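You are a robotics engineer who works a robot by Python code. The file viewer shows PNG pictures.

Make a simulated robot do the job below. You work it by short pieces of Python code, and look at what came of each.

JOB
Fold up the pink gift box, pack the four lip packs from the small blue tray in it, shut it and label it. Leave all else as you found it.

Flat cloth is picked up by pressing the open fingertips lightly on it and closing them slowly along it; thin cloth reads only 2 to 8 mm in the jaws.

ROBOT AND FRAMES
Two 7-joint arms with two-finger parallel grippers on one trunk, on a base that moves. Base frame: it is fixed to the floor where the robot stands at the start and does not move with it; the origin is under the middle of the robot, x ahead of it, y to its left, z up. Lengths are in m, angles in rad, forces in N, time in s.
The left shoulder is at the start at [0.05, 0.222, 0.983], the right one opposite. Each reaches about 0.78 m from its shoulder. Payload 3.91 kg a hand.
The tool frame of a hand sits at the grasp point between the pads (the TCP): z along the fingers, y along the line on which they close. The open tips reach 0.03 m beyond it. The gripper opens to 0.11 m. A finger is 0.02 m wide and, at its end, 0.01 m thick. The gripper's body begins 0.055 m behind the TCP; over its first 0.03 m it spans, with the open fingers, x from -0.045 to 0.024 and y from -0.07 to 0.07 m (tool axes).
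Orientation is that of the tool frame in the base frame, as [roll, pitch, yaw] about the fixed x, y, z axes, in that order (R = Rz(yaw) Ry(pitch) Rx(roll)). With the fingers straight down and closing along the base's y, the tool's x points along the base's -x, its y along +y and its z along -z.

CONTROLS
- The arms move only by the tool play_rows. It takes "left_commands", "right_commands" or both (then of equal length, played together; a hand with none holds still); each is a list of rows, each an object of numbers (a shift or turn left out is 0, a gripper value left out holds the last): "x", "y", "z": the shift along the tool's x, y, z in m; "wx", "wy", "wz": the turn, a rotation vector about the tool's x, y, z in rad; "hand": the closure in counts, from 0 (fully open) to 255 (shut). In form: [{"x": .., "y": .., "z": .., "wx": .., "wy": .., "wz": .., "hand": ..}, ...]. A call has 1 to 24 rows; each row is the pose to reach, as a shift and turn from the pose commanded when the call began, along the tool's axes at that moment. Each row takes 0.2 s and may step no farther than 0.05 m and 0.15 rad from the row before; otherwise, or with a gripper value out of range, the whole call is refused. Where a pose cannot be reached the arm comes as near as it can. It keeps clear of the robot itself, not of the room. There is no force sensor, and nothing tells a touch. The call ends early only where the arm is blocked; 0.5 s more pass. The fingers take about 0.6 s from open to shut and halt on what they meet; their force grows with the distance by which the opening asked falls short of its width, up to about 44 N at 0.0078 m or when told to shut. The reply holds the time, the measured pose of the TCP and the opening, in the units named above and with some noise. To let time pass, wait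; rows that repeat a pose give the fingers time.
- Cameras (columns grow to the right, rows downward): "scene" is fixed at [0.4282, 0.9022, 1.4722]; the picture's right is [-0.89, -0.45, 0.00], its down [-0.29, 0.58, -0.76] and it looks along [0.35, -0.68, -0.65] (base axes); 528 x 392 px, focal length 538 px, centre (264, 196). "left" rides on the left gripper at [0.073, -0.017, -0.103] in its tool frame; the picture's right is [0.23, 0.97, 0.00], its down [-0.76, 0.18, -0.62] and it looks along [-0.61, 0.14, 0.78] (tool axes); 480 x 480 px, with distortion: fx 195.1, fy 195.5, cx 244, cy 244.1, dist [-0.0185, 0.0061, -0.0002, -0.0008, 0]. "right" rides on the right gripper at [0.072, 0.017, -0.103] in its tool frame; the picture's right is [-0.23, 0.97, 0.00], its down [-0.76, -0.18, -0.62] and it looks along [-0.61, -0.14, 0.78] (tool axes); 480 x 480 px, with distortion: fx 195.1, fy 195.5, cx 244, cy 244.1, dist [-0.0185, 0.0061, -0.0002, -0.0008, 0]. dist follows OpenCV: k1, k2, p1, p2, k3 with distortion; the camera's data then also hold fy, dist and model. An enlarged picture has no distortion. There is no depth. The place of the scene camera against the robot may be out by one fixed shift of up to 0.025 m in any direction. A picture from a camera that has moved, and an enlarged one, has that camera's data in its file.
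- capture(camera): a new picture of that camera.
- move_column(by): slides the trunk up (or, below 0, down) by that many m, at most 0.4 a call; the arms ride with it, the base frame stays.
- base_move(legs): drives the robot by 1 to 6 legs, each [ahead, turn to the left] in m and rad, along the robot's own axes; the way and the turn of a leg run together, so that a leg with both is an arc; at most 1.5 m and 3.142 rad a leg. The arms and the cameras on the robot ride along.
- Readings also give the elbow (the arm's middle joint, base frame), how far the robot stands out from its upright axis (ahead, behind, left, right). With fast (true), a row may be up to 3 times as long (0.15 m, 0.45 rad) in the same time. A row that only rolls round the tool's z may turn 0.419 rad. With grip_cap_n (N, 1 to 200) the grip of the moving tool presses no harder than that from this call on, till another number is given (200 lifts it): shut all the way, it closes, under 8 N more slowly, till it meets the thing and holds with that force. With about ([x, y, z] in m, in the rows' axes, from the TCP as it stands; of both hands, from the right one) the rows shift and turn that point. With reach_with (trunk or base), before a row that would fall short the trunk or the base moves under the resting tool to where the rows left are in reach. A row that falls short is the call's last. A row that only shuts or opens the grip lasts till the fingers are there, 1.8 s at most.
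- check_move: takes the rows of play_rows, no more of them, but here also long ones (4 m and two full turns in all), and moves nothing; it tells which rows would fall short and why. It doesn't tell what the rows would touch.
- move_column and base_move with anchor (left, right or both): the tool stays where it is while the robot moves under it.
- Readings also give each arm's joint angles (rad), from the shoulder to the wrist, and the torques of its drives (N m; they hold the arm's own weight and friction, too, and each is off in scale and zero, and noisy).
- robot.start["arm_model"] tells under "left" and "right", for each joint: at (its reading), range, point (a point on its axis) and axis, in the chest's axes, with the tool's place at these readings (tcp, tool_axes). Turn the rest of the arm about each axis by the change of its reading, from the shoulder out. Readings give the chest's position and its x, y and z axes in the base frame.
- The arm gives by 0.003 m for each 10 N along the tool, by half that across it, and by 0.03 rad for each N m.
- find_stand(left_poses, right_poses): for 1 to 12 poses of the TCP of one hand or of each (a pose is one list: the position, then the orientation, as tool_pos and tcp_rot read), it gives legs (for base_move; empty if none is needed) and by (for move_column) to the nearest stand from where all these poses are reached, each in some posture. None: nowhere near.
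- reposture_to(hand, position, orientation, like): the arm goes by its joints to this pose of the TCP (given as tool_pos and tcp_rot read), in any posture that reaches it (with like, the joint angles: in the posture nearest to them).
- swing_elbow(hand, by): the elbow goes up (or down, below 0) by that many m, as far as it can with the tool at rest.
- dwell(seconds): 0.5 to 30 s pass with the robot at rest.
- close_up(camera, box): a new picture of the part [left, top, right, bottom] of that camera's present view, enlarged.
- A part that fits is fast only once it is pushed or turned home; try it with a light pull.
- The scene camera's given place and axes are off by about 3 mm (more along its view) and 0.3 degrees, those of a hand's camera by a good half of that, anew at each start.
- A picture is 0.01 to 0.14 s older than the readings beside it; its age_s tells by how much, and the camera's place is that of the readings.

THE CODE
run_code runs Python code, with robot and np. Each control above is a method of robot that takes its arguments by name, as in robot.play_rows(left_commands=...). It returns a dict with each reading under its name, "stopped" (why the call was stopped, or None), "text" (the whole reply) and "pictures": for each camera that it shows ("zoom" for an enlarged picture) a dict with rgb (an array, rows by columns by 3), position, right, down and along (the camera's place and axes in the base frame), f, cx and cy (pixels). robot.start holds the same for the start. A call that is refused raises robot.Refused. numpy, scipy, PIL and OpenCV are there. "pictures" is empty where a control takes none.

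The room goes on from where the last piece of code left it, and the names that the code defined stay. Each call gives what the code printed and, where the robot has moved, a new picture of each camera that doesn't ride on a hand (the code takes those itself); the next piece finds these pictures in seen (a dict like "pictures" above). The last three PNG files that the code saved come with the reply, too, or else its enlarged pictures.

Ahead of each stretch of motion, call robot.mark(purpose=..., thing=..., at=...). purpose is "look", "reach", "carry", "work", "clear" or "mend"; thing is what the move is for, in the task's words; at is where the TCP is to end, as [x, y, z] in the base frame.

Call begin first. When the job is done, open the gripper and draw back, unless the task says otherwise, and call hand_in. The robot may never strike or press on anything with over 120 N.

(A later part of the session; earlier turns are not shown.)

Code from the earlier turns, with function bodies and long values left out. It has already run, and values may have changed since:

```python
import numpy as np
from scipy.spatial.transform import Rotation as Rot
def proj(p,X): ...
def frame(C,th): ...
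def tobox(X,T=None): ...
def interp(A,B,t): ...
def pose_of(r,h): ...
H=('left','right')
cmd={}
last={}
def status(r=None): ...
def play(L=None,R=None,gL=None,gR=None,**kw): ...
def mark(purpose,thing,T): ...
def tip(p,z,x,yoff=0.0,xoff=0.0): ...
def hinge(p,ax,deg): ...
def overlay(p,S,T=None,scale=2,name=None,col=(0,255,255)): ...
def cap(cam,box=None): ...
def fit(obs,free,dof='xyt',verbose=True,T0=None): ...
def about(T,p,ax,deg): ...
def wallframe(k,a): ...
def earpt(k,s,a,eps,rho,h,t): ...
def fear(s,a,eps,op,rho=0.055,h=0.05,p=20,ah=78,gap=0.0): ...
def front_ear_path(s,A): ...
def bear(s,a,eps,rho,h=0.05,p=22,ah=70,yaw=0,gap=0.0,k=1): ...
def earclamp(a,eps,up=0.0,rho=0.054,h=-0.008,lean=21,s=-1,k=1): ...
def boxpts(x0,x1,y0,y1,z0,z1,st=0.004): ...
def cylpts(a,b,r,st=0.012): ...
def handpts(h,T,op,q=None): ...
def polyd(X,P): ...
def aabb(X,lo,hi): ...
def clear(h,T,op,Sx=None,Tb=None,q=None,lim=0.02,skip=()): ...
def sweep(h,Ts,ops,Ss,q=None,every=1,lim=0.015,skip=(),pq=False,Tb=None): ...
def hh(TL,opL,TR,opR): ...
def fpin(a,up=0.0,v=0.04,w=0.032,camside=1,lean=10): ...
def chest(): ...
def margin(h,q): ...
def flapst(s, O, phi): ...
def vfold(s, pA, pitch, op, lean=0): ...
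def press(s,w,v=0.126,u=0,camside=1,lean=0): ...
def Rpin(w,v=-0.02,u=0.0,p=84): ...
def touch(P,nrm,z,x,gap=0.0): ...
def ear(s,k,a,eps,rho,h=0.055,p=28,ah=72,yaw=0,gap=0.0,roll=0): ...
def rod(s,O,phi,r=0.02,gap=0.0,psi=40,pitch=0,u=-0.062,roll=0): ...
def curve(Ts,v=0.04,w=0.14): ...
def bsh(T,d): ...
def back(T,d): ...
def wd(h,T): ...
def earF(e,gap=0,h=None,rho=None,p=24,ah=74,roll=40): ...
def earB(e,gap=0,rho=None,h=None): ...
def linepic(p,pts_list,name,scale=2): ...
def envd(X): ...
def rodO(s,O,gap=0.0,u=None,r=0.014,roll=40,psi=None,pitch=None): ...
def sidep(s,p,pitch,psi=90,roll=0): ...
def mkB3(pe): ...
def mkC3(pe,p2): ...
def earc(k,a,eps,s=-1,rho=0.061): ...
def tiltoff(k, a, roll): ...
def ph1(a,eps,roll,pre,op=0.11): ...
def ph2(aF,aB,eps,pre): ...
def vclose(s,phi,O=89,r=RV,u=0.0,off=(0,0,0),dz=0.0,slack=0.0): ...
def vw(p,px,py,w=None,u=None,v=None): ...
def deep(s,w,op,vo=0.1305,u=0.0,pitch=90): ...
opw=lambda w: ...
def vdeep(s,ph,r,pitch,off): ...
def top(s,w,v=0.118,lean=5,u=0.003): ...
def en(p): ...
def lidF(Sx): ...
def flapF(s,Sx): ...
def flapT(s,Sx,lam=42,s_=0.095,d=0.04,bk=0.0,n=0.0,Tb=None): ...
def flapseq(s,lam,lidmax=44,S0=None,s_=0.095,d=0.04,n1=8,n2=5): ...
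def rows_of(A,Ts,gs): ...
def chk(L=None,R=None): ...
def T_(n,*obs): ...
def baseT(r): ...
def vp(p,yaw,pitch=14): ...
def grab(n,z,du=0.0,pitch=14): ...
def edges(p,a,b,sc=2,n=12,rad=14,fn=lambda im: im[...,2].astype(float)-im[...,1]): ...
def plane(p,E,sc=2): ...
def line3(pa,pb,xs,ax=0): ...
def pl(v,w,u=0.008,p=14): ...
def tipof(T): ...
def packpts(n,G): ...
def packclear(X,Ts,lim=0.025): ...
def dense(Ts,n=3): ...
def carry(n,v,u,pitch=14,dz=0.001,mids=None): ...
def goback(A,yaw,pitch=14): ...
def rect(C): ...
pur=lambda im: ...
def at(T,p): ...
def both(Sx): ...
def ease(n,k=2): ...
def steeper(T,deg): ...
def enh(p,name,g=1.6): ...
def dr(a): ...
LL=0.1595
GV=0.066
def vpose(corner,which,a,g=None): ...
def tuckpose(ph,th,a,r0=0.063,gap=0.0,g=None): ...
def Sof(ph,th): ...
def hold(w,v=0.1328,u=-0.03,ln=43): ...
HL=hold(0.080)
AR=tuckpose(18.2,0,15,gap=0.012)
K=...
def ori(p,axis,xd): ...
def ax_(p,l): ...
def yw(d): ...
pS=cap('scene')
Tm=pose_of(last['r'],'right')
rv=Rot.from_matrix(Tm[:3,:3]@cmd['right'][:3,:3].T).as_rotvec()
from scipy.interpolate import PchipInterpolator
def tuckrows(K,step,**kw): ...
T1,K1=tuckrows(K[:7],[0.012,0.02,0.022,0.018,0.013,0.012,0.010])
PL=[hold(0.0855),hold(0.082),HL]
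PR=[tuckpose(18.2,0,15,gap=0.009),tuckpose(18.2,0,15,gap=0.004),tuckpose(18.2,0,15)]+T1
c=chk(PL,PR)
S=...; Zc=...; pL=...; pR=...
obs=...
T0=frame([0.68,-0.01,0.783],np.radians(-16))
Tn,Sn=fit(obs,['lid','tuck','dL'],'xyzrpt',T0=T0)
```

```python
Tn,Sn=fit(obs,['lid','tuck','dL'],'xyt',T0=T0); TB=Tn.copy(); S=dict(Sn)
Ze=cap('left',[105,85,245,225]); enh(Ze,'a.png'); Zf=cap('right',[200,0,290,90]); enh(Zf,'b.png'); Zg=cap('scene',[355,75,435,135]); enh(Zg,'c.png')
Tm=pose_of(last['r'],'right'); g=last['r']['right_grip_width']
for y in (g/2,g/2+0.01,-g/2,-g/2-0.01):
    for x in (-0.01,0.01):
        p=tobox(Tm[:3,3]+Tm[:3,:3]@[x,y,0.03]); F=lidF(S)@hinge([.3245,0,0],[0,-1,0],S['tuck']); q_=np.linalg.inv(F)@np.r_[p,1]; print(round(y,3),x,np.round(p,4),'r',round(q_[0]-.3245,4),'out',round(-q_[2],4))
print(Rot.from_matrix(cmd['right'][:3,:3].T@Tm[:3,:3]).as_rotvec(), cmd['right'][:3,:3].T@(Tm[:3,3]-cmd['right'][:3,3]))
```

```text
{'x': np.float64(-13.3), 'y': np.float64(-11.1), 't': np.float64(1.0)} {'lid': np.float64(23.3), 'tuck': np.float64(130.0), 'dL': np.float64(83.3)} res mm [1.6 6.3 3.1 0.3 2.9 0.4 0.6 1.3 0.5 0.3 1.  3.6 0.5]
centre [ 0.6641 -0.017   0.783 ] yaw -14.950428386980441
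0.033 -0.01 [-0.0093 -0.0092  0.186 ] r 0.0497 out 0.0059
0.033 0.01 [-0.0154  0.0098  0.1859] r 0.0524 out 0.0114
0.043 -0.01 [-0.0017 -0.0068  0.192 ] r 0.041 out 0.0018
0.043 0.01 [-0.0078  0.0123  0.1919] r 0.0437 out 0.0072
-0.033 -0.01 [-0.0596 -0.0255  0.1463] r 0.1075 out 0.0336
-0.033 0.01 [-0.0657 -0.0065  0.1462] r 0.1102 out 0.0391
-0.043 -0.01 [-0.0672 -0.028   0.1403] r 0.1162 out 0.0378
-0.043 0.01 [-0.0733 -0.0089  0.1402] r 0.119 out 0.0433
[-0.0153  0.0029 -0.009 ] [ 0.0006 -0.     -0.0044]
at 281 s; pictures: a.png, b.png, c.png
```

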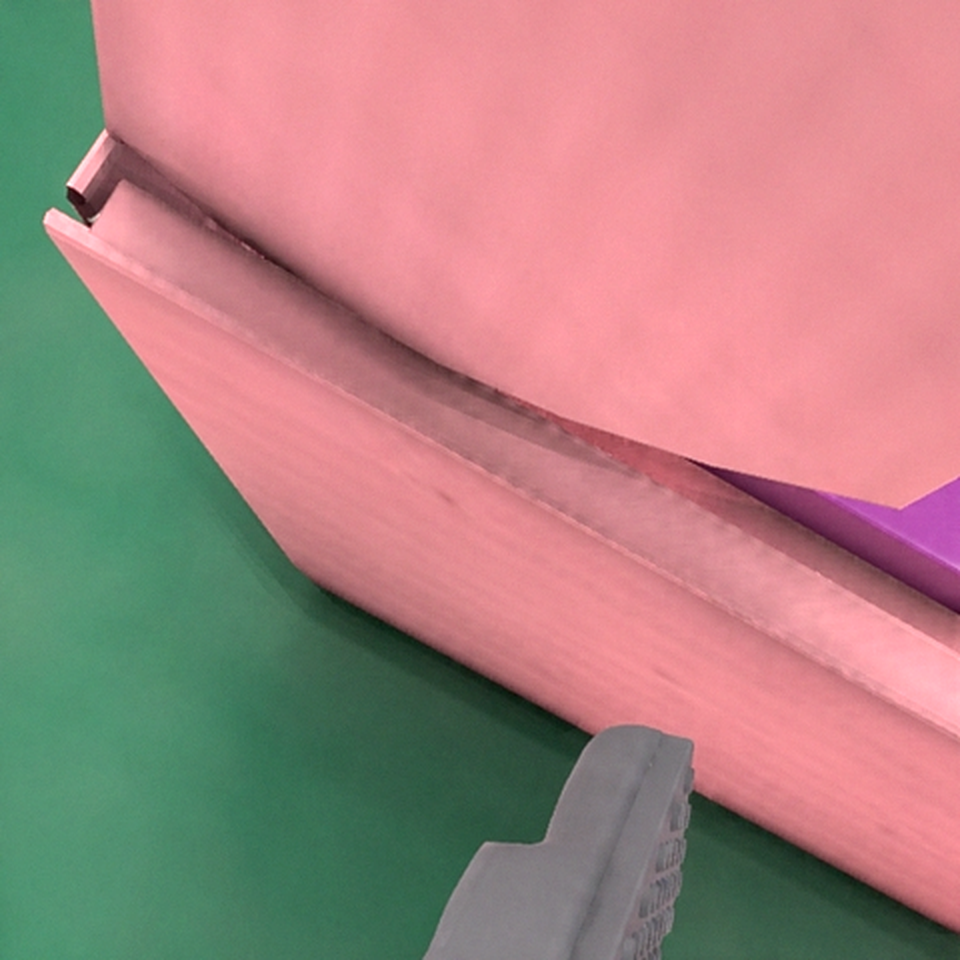

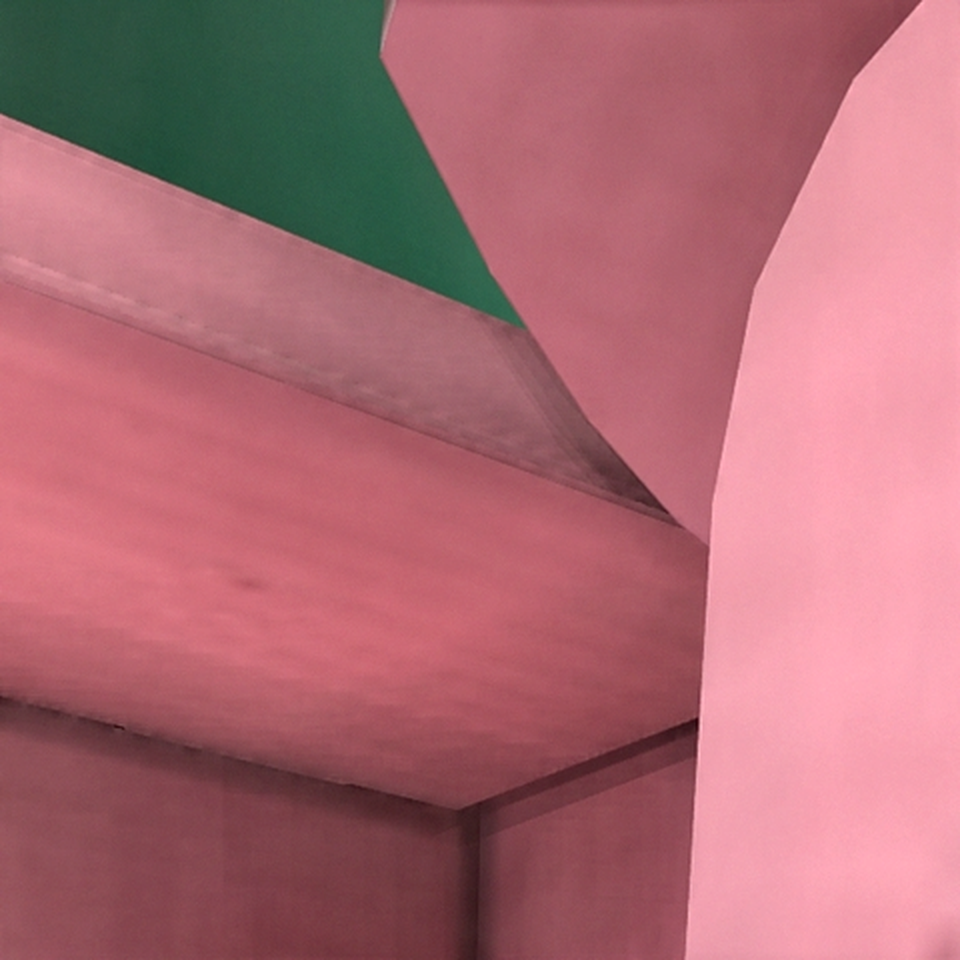

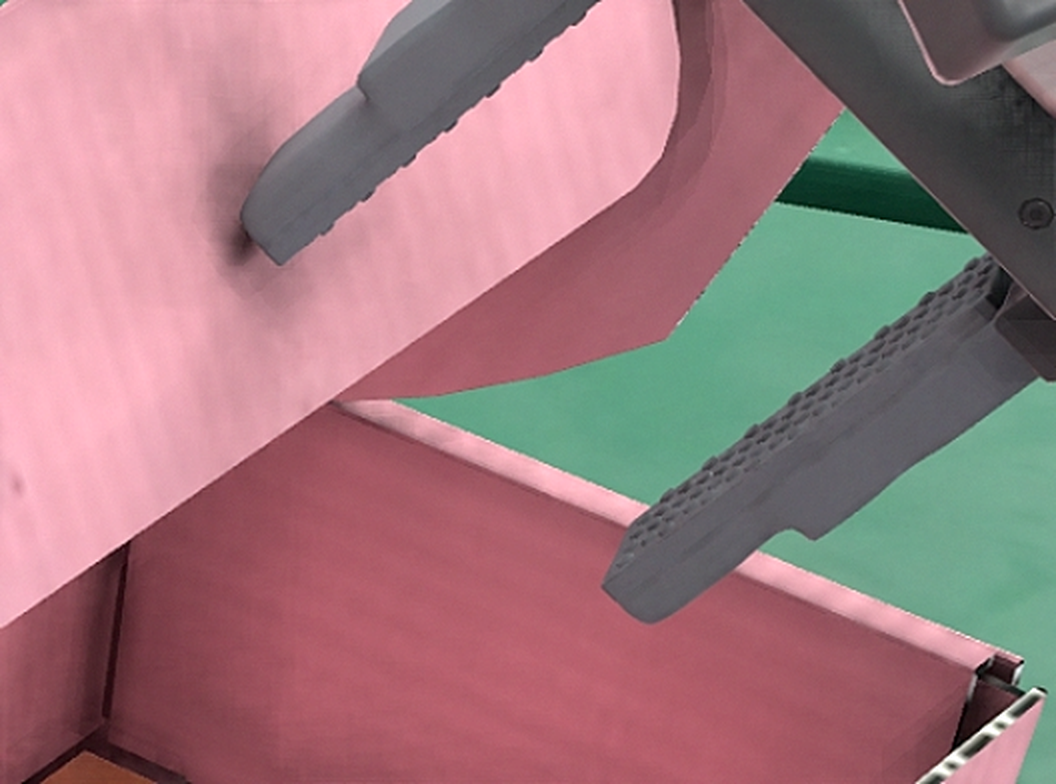

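```python
HP=np.array([0.0823,0,0.082]); EV=np.array([0,1.,0])
def lp(ph,s,d,v): return HP+s*dr(ph)+d*dr(ph+90)+v*EV
def lv(ph,s,d,v): return s*dr(ph)+d*dr(ph+90)+v*EV
def flapv(ang,d): return 0.118+d*np.tan(np.radians(90-ang))+0.0013
def unit(v): v=np.array(v,float); return v/np.linalg.norm(v)
GR_=0.059; SF,DF=0.122,0.040
def vR(ph,ang=95,out=0.0,up=0.0):
    """right hand astride the lid's right edge: +y finger on the flap, -y finger on the lid"""
    A=unit(lv(ph,0.6,-0.5,-0.62)); c=lv(ph,-0.14,0.70,-0.70); c=unit(c-A*(c@A)); z=-A; x=np.cross(c,z)
    P=lp(ph,SF,DF-up,-(flapv(ang,DF)+out)); return tip(P,z,x,yoff=GR_/2,xoff=-0.01)
def fL(ph,ang=95,out=0.0,g=0.066,ln=45,yaw=15):
    """left hand, far fingertip on the left flap"""
    Rz=Rot.from_euler('z',-yaw,degrees=True).as_matrix(); l=np.radians(ln); z=Rz@[0,-np.sin(l),-np.cos(l)]; x=Rz@[0,-np.cos(l),np.sin(l)]
    return tip(lp(ph,SF,DF,flapv(ang,DF)+out),z,x,yoff=-(g/2+0.01),xoff=0.01)
def Sf(ph,th,ang): return dict(S,lid=ph-(S['back']-90),tuck=th,dL=ang,dR=ang)
def corners(T,g): return np.array([tobox(T[:3,3]+T[:3,:3]@[x,y,0.03]) for y in (-g/2-.01,-g/2,g/2,g/2+.01) for x in (-.01,.01)])
for ph in (20,56):
    print(ph,'R',{a:round(d*1000,1) for a,d in clear('right',vR(ph),GR_,Sf(ph,58,95),None,None,0.02).items()},'L',{a:round(d*1000,1) for a,d in clear('left',fL(ph),0.066,Sf(ph,58,95),None,None,0.02).items()},round(wd('right',vR(ph)),3),round(wd('left',fL(ph)),3))
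    print(np.round(corners(fL(ph),0.066),4).tolist())
    print(np.round((corners(vR(ph),GR_)-HP)@np.c_[dr(ph),dr(ph+90),EV],4).tolist())
```

```text
20 R {'f+:dR': np.float64(1.3), 'f-:lid': np.float64(1.3), 'f-:tuck': np.float64(18.8)} L {'f-:dL': np.float64(1.3)} 0.43 0.481
[[0.0066, 0.1295, 0.1688], [0.003, 0.1158, 0.183], [-0.003, 0.132, 0.1688], [-0.0067, 0.1184, 0.183], [-0.0668, 0.1491, 0.1688], [-0.0704, 0.1355, 0.183], [-0.0764, 0.1517, 0.1688], [-0.0801, 0.1381, 0.183]]
[[0.1317, -0.0083, -0.0675], [0.1159, -0.0185, -0.0745], [0.1303, -0.0013, -0.0745], [0.1145, -0.0115, -0.0815], [0.122, 0.04, -0.1158], [0.1063, 0.0298, -0.1228], [0.1206, 0.047, -0.1228], [0.1049, 0.0368, -0.1298]]
56 R {'f+:dR': np.float64(1.3), 'f-:lid': np.float64(1.3), 'f-:tuck': np.float64(18.8)} L {'f-:oL': np.float64(19.2), 'f-:dL': np.float64(1.3)} 0.277 0.446
[[-0.0376, 0.1295, 0.1029], [-0.0412, 0.1158, 0.1171], [-0.0472, 0.132, 0.1029], [-0.0509, 0.1184, 0.1171], [-0.111, 0.1491, 0.1029], [-0.1146, 0.1355, 0.1171], [-0.1206, 0.1517, 0.1029], [-0.1243, 0.1381, 0.1171]]
[[0.1317, -0.0083, -0.0675], [0.1159, -0.0185, -0.0745], [0.1303, -0.0013, -0.0745], [0.1145, -0.0115, -0.0815], [0.122, 0.04, -0.1158], [0.1063, 0.0298, -0.1228], [0.1206, 0.047, -0.1228], [0.1049, 0.0368, -0.1298]]
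at 281 s; pictures: none, as the robot has not moved
```

```python
c0L,c0R=cmd['left'],cmd['right']
ph0=S['lid']+S['back']-90; C0=HP+LL*dr(ph0)
arc=[bsh(c0R,0.041*(dr(ph0+t)-dr(ph0+130))+o*dr(ph0+t-90)) for t,o in ((122,0.002),(104,0.003),(82,0.003),(58,0.005))]
AR=vR(18,83,out=0.012,up=0.010); AL=fL(19,83,out=0.012)
WR=[arc[-1],at(interp(c0R,AR,0.2),[-0.05,-0.035,0.275]),at(interp(c0R,AR,0.55),[-0.005,-0.085,0.29]),at(interp(c0R,AR,0.9),[0.045,-0.125,0.245]),AR]
PR=arc+curve(WR,[0.035,0.04,0.04,0.025],0.14)
tl=tobox(tipof(c0L)); print(np.round(tl,3),np.round(tobox(tipof(AL)),3),np.round(tobox(tipof(AR)),3))
WL=[c0L,bsh(c0L,[0,0.012,0.015]),at(interp(c0L,AL,0.6),[-0.036,0.172,0.145]),AL]
PL=[c0L]*4+curve(WL,[0.02,0.03,0.025],0.14)
Ss=[Sf(ph0,t,83) for t in (122,104,82,58)]+[Sf(20,58,82)]*30
sweep('right',PR,0.066,Ss,lim=0.02); sweep('left',PL[5:],0.06,Sf(20,58,82),lim=0.02); print(chk(PL,PR))
n=max(len(PL),len(PR)); print('hh',min(hh(PL[min(i,len(PL)-1)],0.06,PR[min(i,len(PR)-1)],GV) for i in range(n)))
print([ (i,{a:round(d*1000,1) for a,d in clear('right',T,0.066,Sf(20,58,82),None,None,0.02).items()}) for i,T in enumerate(PR) if i>3])
print(chk(None,PR[2::2]+[vR(p) for p in (20,30,40,50,57)]))
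```

```text
[-0.032  0.145  0.08 ] [-0.035  0.154  0.177] [ 0.042 -0.119  0.193]
right 25 rows; q min [ 1.8   0.19 -2.07  1.45 -1.9   1.15  0.36] max [ 2.25  0.9  -1.77  2.2  -0.7   1.5   1.3 ] end [ 1.8   0.9  -1.86  1.55 -0.7   1.19  1.3 ]
    {'f+:dR': (np.float64(16.5), 24), 'f+:tuck': (np.float64(0.0), 2), 'f-:lid': (np.float64(18.3), 24)}
left 4 rows; q min [ 1.59  0.75 -1.82  1.3  -0.8   1.05 -1.61] max [ 1.66  0.95 -1.74  1.58 -0.69  1.49 -1.33] end [ 1.66  0.75 -1.74  1.3  -0.69  1.49 -1.61]
    {'f-:dL': (np.float64(13.2), 3)}
every row is in reach
hh 0.10563038204628172
[(4, {'f+:tuck': np.float64(4.3)}), (5, {}), (6, {}), (7, {}), (8, {}), (9, {}), (10, {}), (11, {}), (12, {}), (13, {}), (14, {}), (15, {}), (16, {}), (17, {}), (18, {}), (19, {}), (20, {}), (21, {}), (22, {}), (23, {}), (24, {'f+:dR': np.float64(16.5), 'f-:lid': np.float64(18.3)})]
every row is in reach
at 281 s; pictures: scene
```

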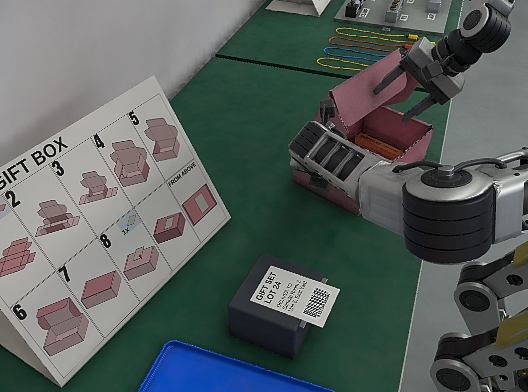

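```python
mark('mend','tuck flap of the pink gift box',PR[6])
play(R=PR[:7]); status()
S=Sf(21,58,83)
pL=cap('left'); overlay(pL,S,name='l.png'); pR=cap('right'); overlay(pR,S,name='r.png'); Zc=cap('scene',[245,40,465,206]); overlay(Zc,S,name='s.png');
```

```text
left tcp(box) [-0.0382  0.1635  0.1037] err mm [ 0.2 -0.7  1.8] rot err 0.002 grip 0.0597 q [ 1.57  0.95 -1.89  1.69 -0.89  0.81 -1.17] elbow [0.4487, 0.4525, 1.1177]
right tcp(box) [-0.0657 -0.03    0.2932] err mm [-0.4 -0.5  0.8] rot err 0.006 grip 0.0655 q [ 2.38  0.31 -1.91  2.01 -1.32  1.27  0.34] elbow [0.4639, -0.2946, 1.3247]
t 283.2 chest [0.2102, -0.0001, 1.1214] stopped None
at 283 s; pictures: scene, l.png, r.png, s.png
```

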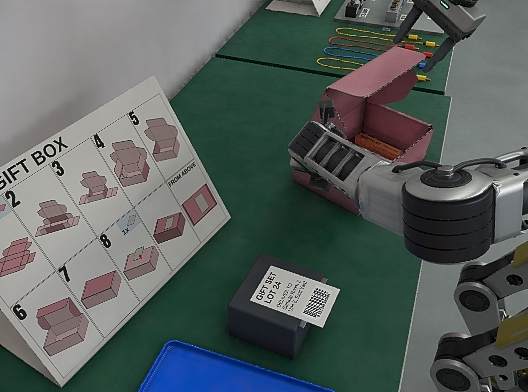

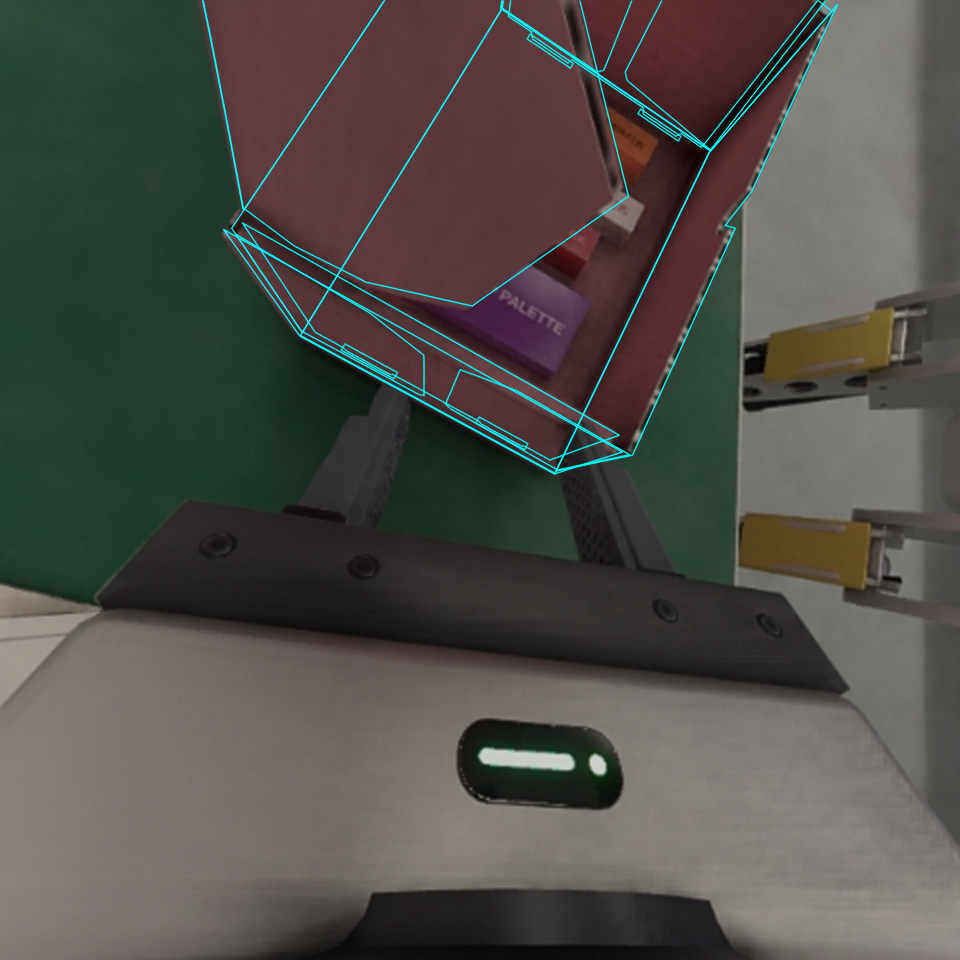

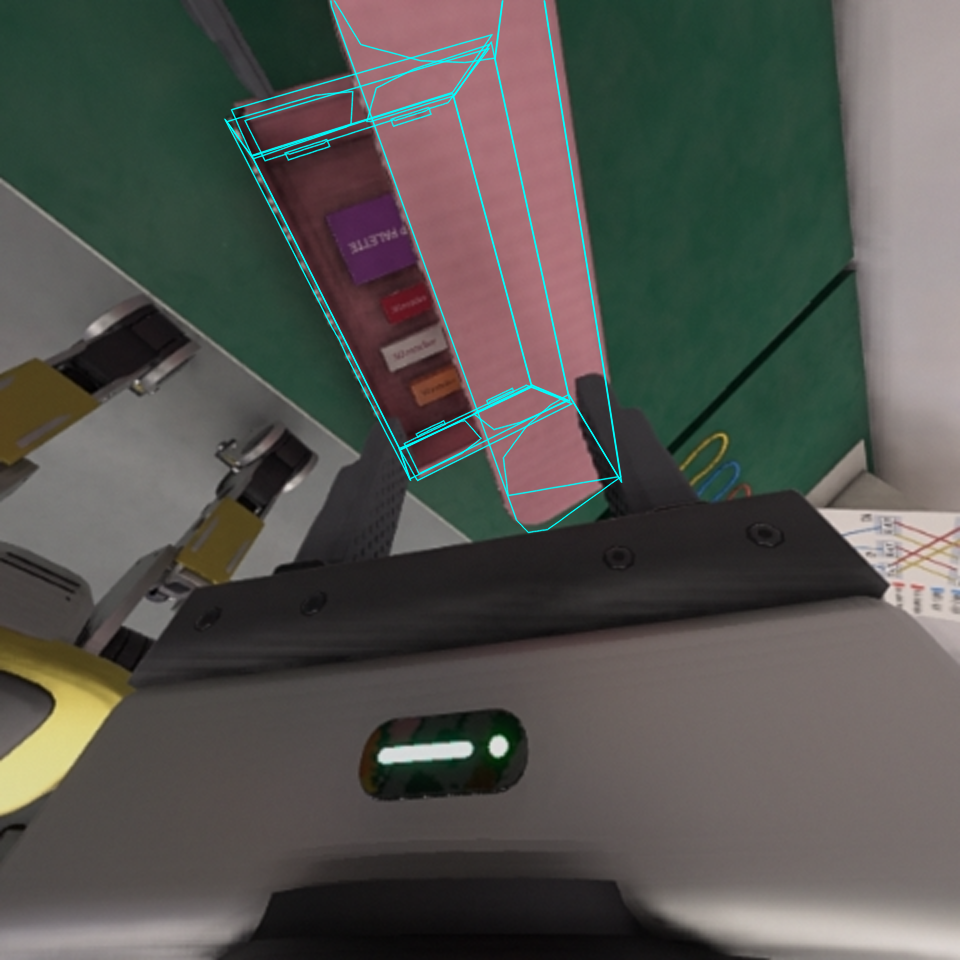

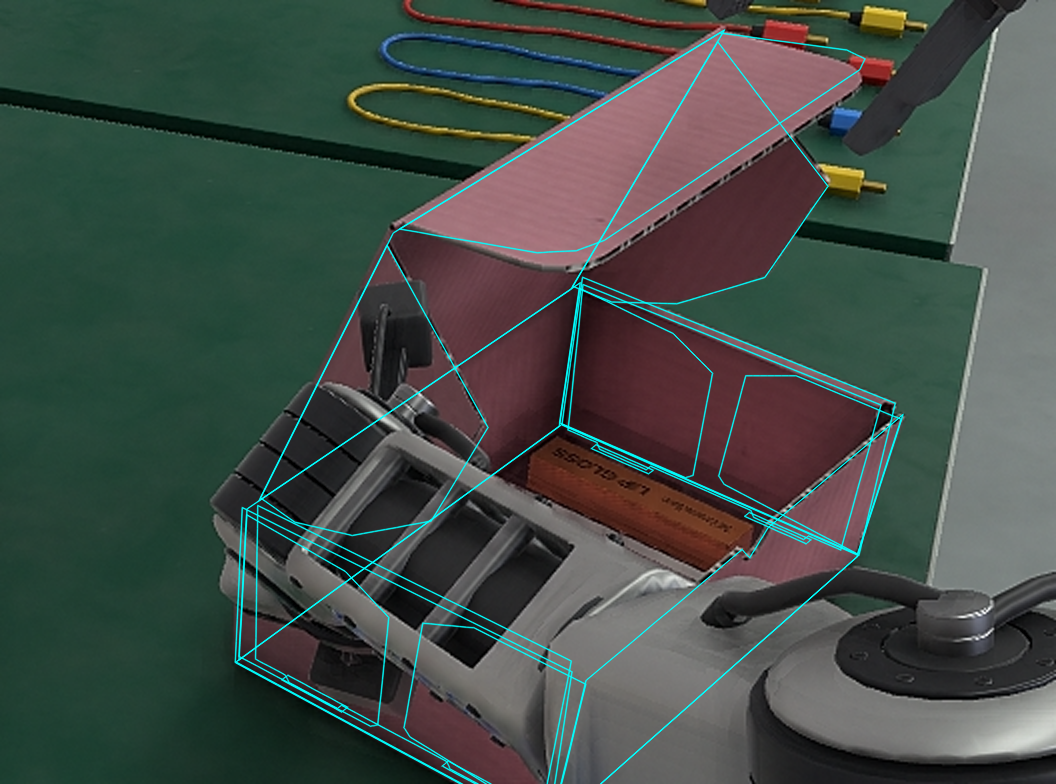

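```python
S=Sf(20.5,65,83)
AR=vR(20,83,out=0.010,up=0.008); AL=fL(20.5,83,out=0.010)
c0L,c0R=cmd['left'],cmd['right']
WR=[c0R,at(interp(c0R,AR,0.45),[-0.012,-0.085,0.28]),at(interp(c0R,AR,0.88),[0.04,-0.122,0.24]),AR]
PR2=curve(WR,[0.04,0.04,0.022],0.145)
PL2=curve([c0L,bsh(c0L,[0,0.012,0.015]),at(interp(c0L,AL,0.6),[-0.036,0.170,0.145]),AL],[0.012,0.02,0.018],0.14)
sweep('right',PR2,0.066,S,lim=0.025); sweep('left',PL2,0.066,S,lim=0.015); c=chk(PL2,PR2); print(c)
print(chk(PL2+[fL(p) for p in (20,30,40,50,57)],None),chk(None,PR2[1::2]+[vR(p) for p in (20,30,40,50,57)]))
if 'every row' in c:
    mark('mend','lid flaps of the pink gift box',AR)
    play(L=PL2,R=PR2,gL={3:0.066},gR={4:GR_}); status()
    pL=cap('left'); overlay(pL,S,name='l.png'); pR=cap('right'); overlay(pR,S,name='r.png'); Zc=cap('scene',[245,40,465,206]); overlay(Zc,S,name='s.png')
```

```text
right 17 rows; q min [ 1.81  0.35 -1.89  1.51 -1.27  1.15  0.38] max [ 2.35  0.92 -1.85  1.97 -0.73  1.46  1.32] end [ 1.81  0.92 -1.85  1.61 -0.73  1.15  1.32]
    {'f+:dR': (np.float64(14.5), 16), 'f-:lid': (np.float64(12.9), 16), 'f-:tuck': (np.float64(21.3), 15)}
left 7 rows; q min [ 1.57  0.76 -1.86  1.32 -0.89  0.84 -1.6 ] max [ 1.65  0.98 -1.72  1.68 -0.7   1.48 -1.17] end [ 1.65  0.76 -1.72  1.32 -0.7   1.48 -1.6 ]
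    {'f+:eFL': (np.float64(14.7), 0), 'f+:iL': (np.float64(13.4), 0), 'f+:oL': (np.float64(9.6), 0), 'f-:dL': (np.float64(11.2), 6)}
every row is in reach
every row is in reach every row is in reach
left tcp(box) [-0.0324  0.1711  0.1954] err mm [-0.3 -1.6 -1. ] rot err 0.002 grip 0.0666 q [ 1.66  0.75 -1.75  1.33 -0.69  1.47 -1.61] elbow [0.491, 0.4101, 1.1385]
right tcp(box) [ 0.044  -0.1364  0.2134] err mm [ 0.1 -0.7  0.3] rot err 0.002 grip 0.0588 q [ 2.    0.86 -2.13  1.6  -0.55  1.08  1.2 ] elbow [0.4539, -0.4367, 1.1987]
t 287.0 chest [0.2101, 0.0, 1.1216] stopped None
at 287 s; pictures: scene, l.png, r.png, s.png
```

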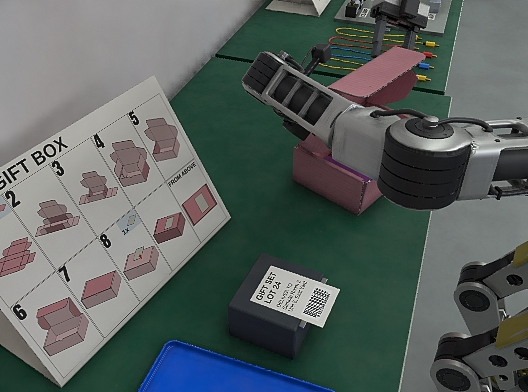

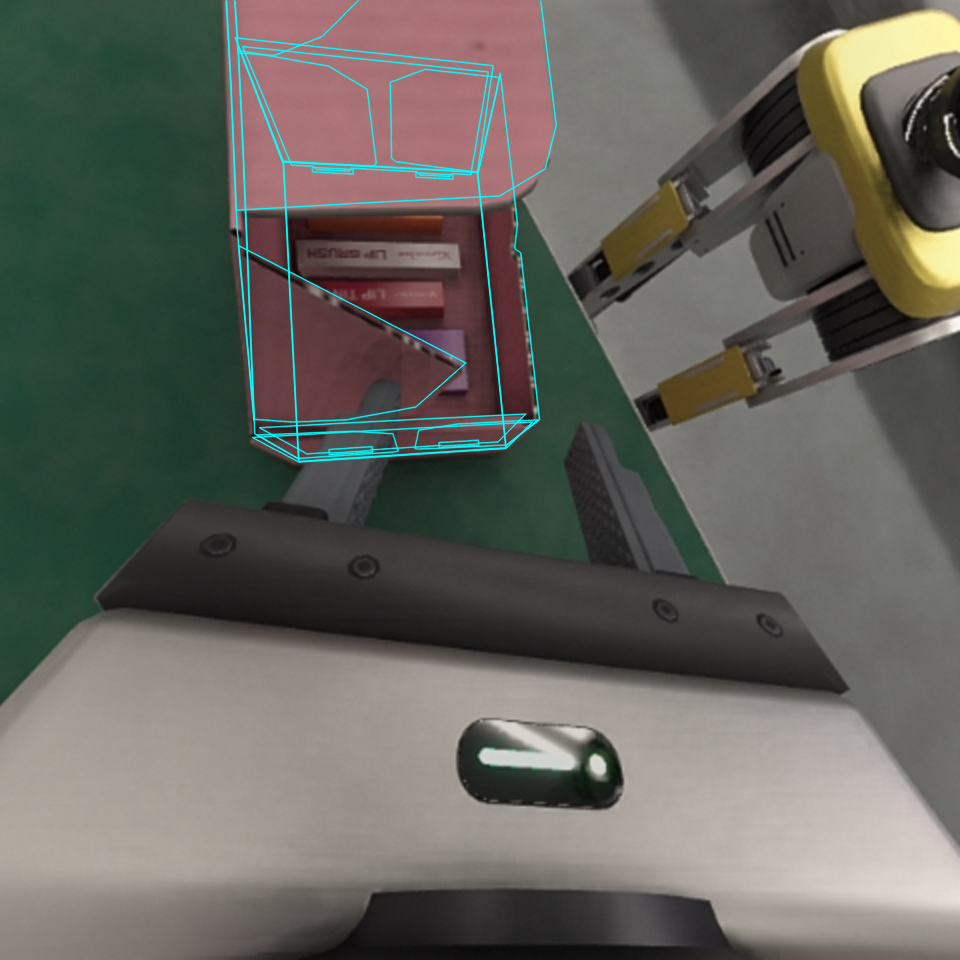

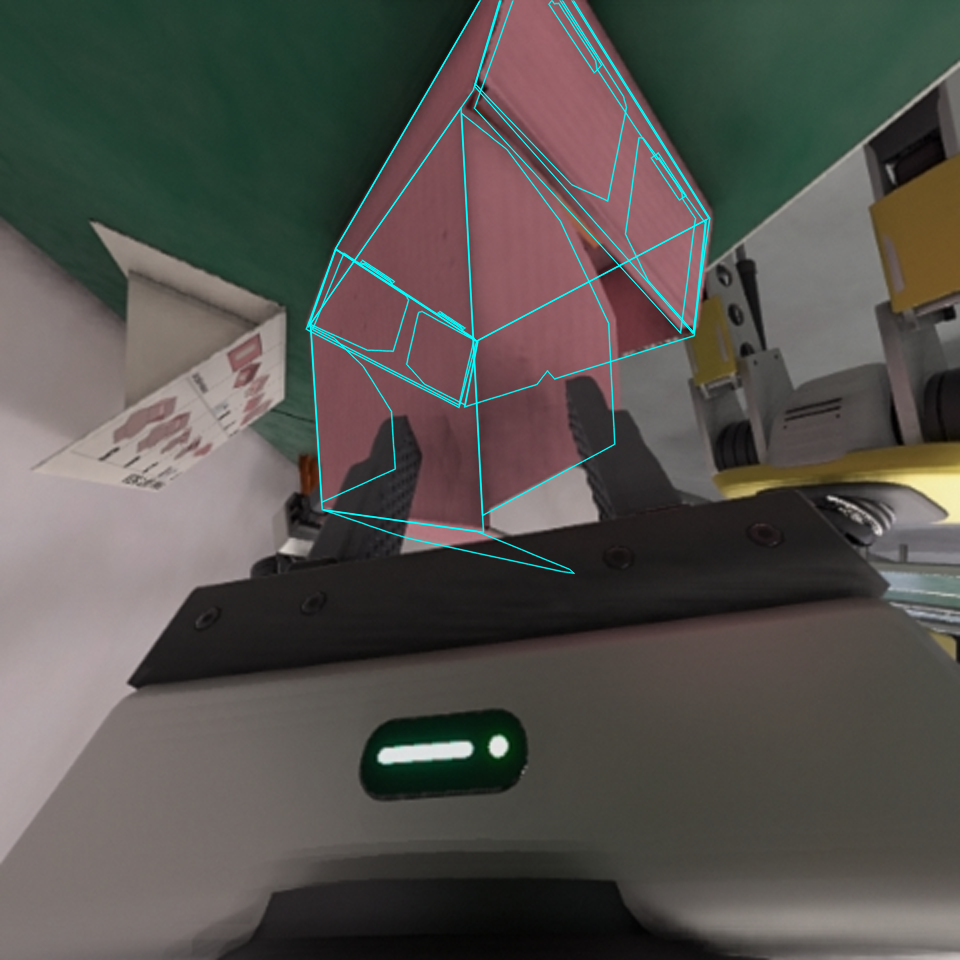

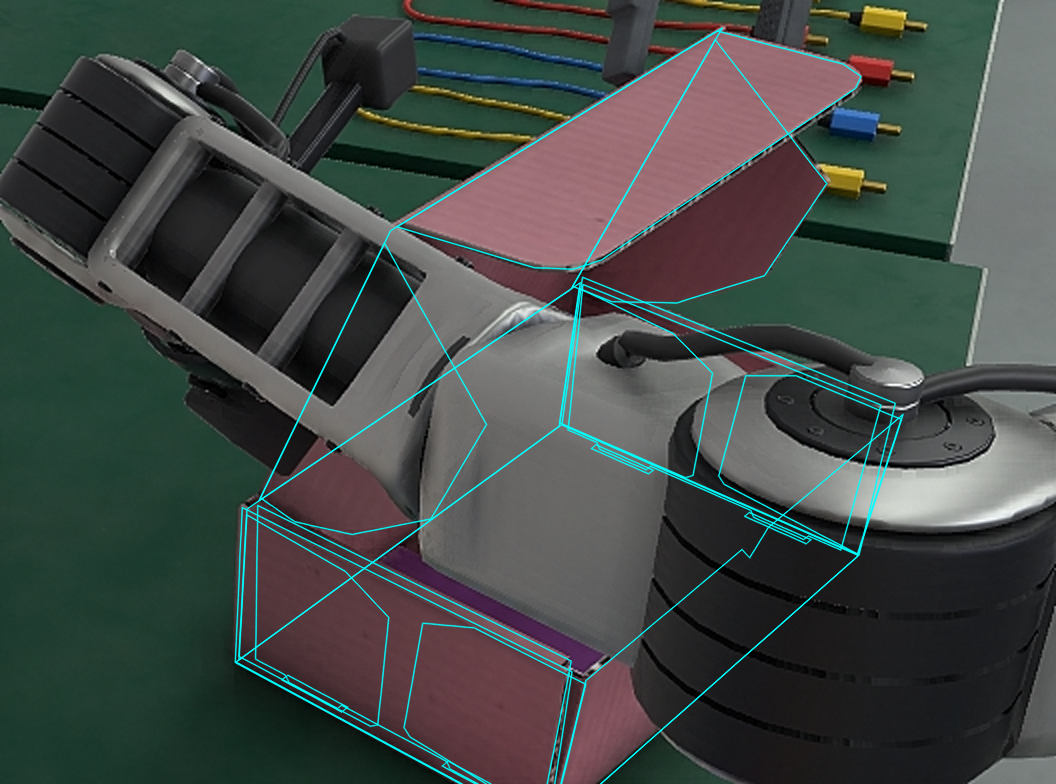

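```python
def px(p,X,sc=2): return np.round((proj(p,np.array(X))+0.5)*sc-0.5).tolist()
for h,p in (('left',pL),('right',pR)):
    Tm=pose_of(last['r'],h); g=last['r'][h+'_grip_width']; print(h,px(p,[Tm[:3,3]+Tm[:3,:3]@[x,y,0.03] for y in (-g/2-.01,-g/2,g/2,g/2+.01) for x in (-.01,.01)]))
PL=[fL(20.5,83,out=0.004),fL(20.5,86),fL(21,92),fL(22,95.5)]
PR=[vR(20.5,83,out=0.004,up=0.003),vR(20.5,86,up=0.001),vR(21,92),vR(22,95.5)]
mark('work','lid flaps of the pink gift box',PR[-1])
play(L=PL,R=PR); status(); S=Sf(22,65,95.5)
pL=cap('left'); pR=cap('right'); Za=cap('left',[100,100,280,280]); overlay(Za,S,name='l.png'); Zb=cap('right',[180,30,400,250]); overlay(Zb,S,name='r.png'); Zc=cap('scene',[245,40,465,206]); overlay(Zc,S,name='s.png');
```

```text
left [[375.0, 421.0], [378.0, 372.0], [401.0, 426.0], [406.0, 378.0], [562.0, 458.0], [579.0, 416.0], [584.0, 462.0], [603.0, 421.0]]
right [[401.0, 465.0], [383.0, 424.0], [424.0, 460.0], [407.0, 418.0], [566.0, 432.0], [560.0, 385.0], [591.0, 427.0], [588.0, 379.0]]
left tcp(box) [-0.0355  0.1539  0.1944] err mm [-0.8  0.   0.1] rot err 0.004 grip 0.0665 q [ 1.66  0.74 -1.75  1.38 -0.7   1.43 -1.57] elbow [0.4946, 0.411, 1.1375]
right tcp(box) [ 0.0318 -0.1179  0.2092] err mm [-0.2 -1.   0.5] rot err 0.002 grip 0.0587 q [ 2.01  0.84 -2.14  1.68 -0.59  0.98  1.24] elbow [0.4553, -0.4331, 1.2013]
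t 288.2 chest [0.2101, -0.0002, 1.1215] stopped None
at 288 s; pictures: scene, l.png, r.png, s.png
```

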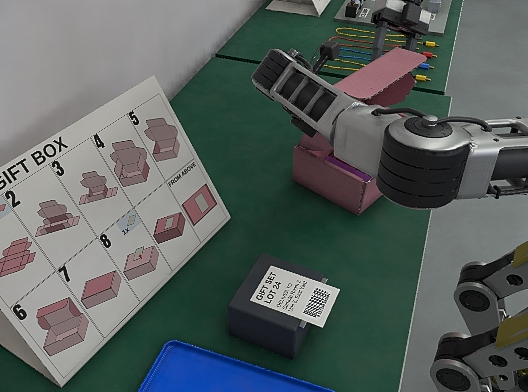

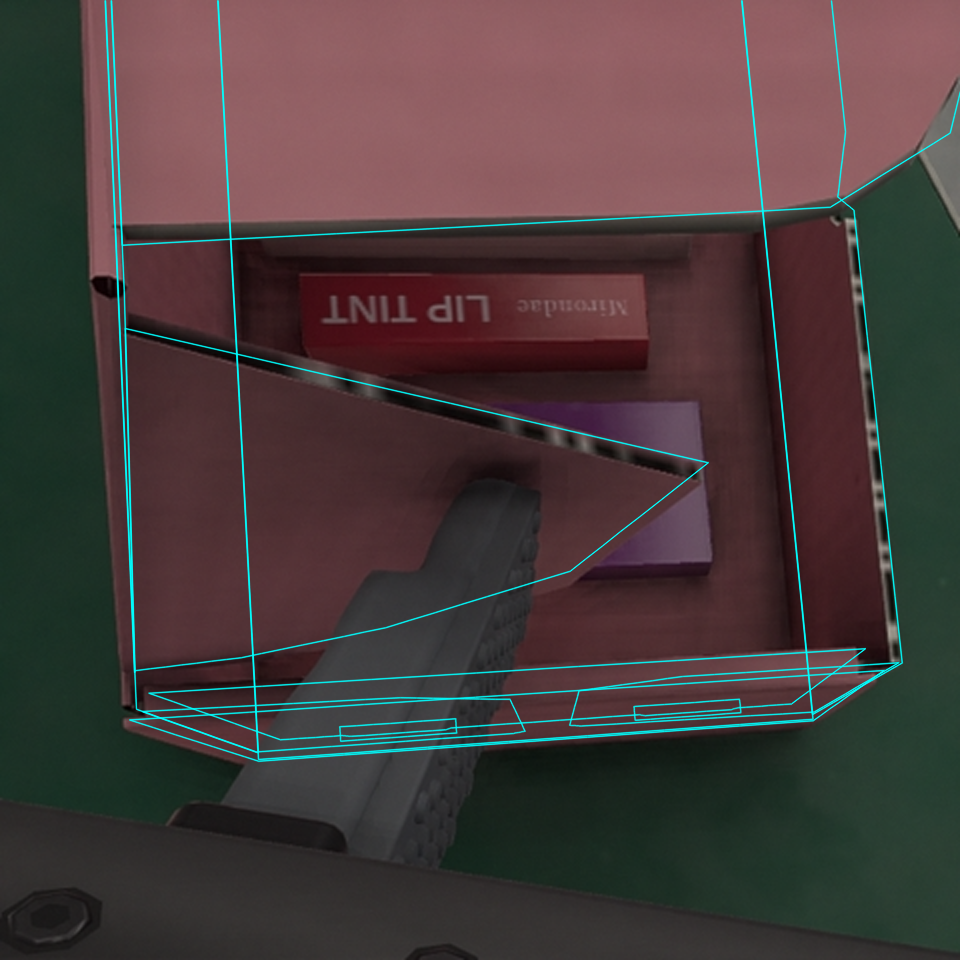

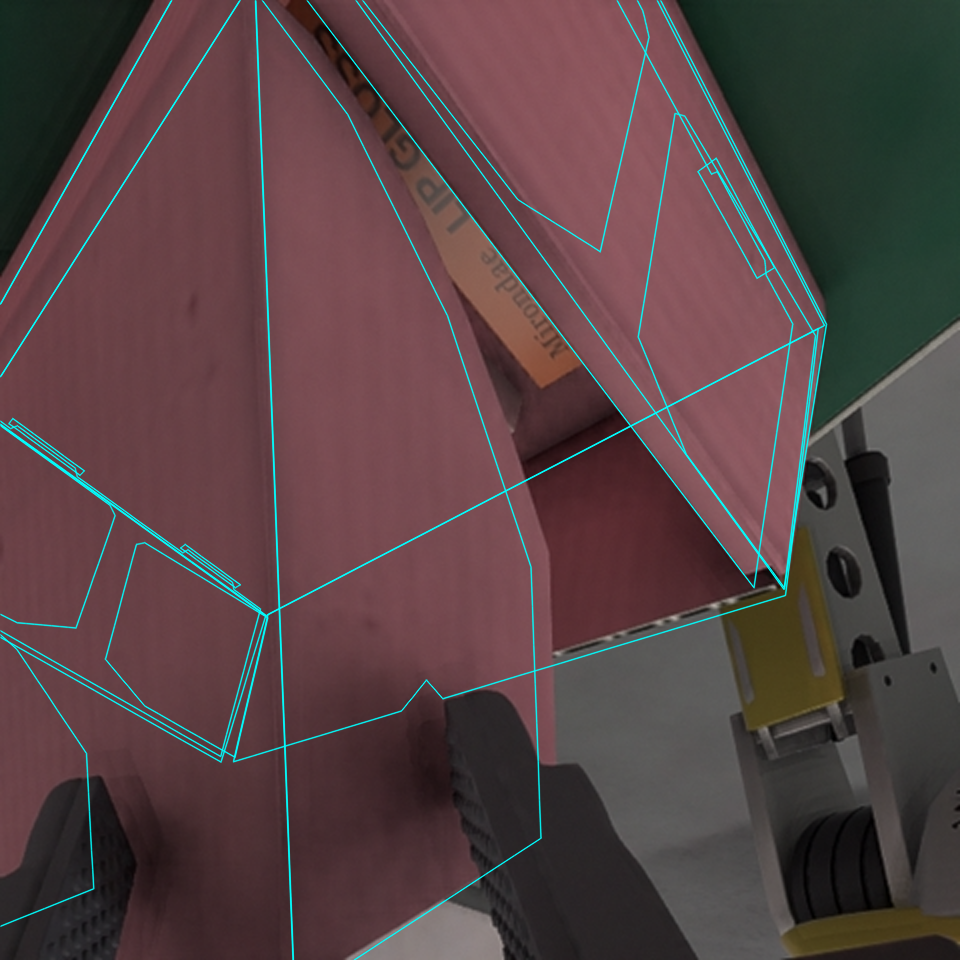

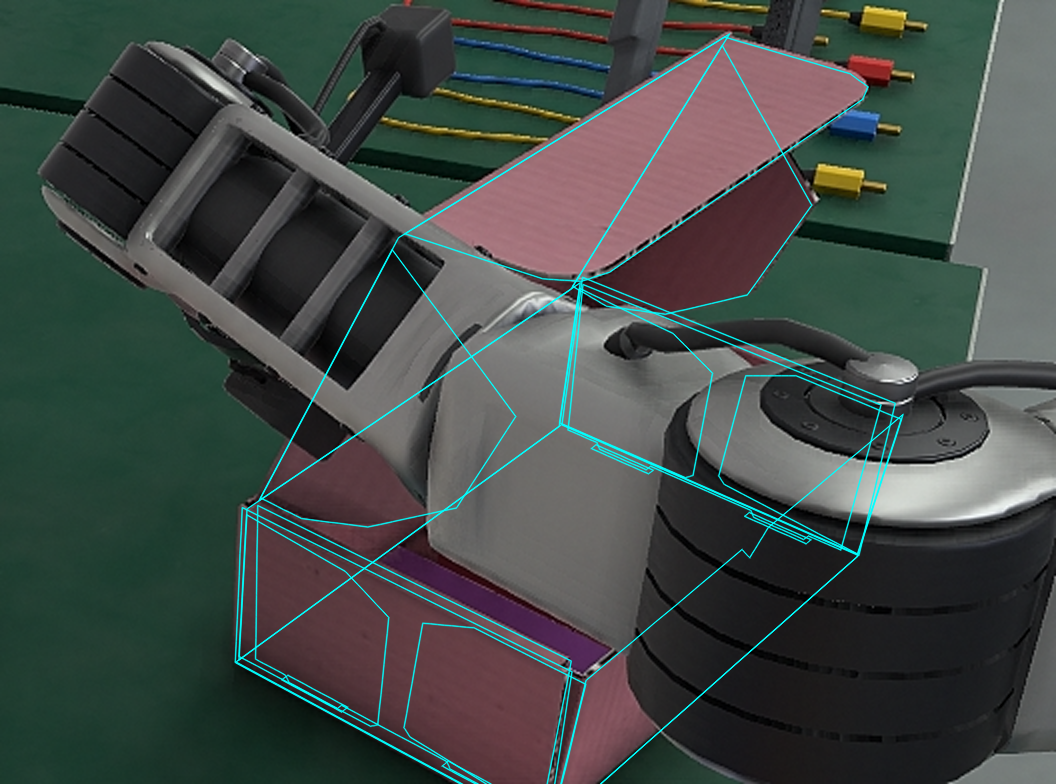

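```python
phs=22+35*ease(9)
PL=[fL(p,95.5) for p in phs]; PR=[vR(p,95.5) for p in phs]
c=chk(PL,PR); print(c)
if 'every row' in c:
    mark('work','lid of the pink gift box',PR[-1])
    play(L=PL,R=PR); status(); S=Sf(57,65,93.5)
    pL=cap('left'); overlay(pL,S,name='l.png'); pR=cap('right'); overlay(pR,S,name='r.png'); Zc=cap('scene',[245,60,465,226]); overlay(Zc,S,name='s.png')
```

```text
every row is in reach
left tcp(box) [-0.0776  0.1547  0.1308] err mm [-1.6  0.8  1.8] rot err 0.003 grip 0.0665 q [ 1.55  0.86 -1.79  1.56 -0.77  1.27 -1.61] elbow [0.4681, 0.4361, 1.1122]
right tcp(box) [-0.0326 -0.1184  0.1575] err mm [-1.  -1.4  0.6] rot err 0.004 grip 0.059 q [ 1.92  1.06 -2.13  2.31 -1.92  0.59  2.02] elbow [0.412, -0.4732, 1.1669]
t 290.5 chest [0.2107, -0.001, 1.1235] stopped None
at 290 s; pictures: scene, l.png, r.png, s.png
```

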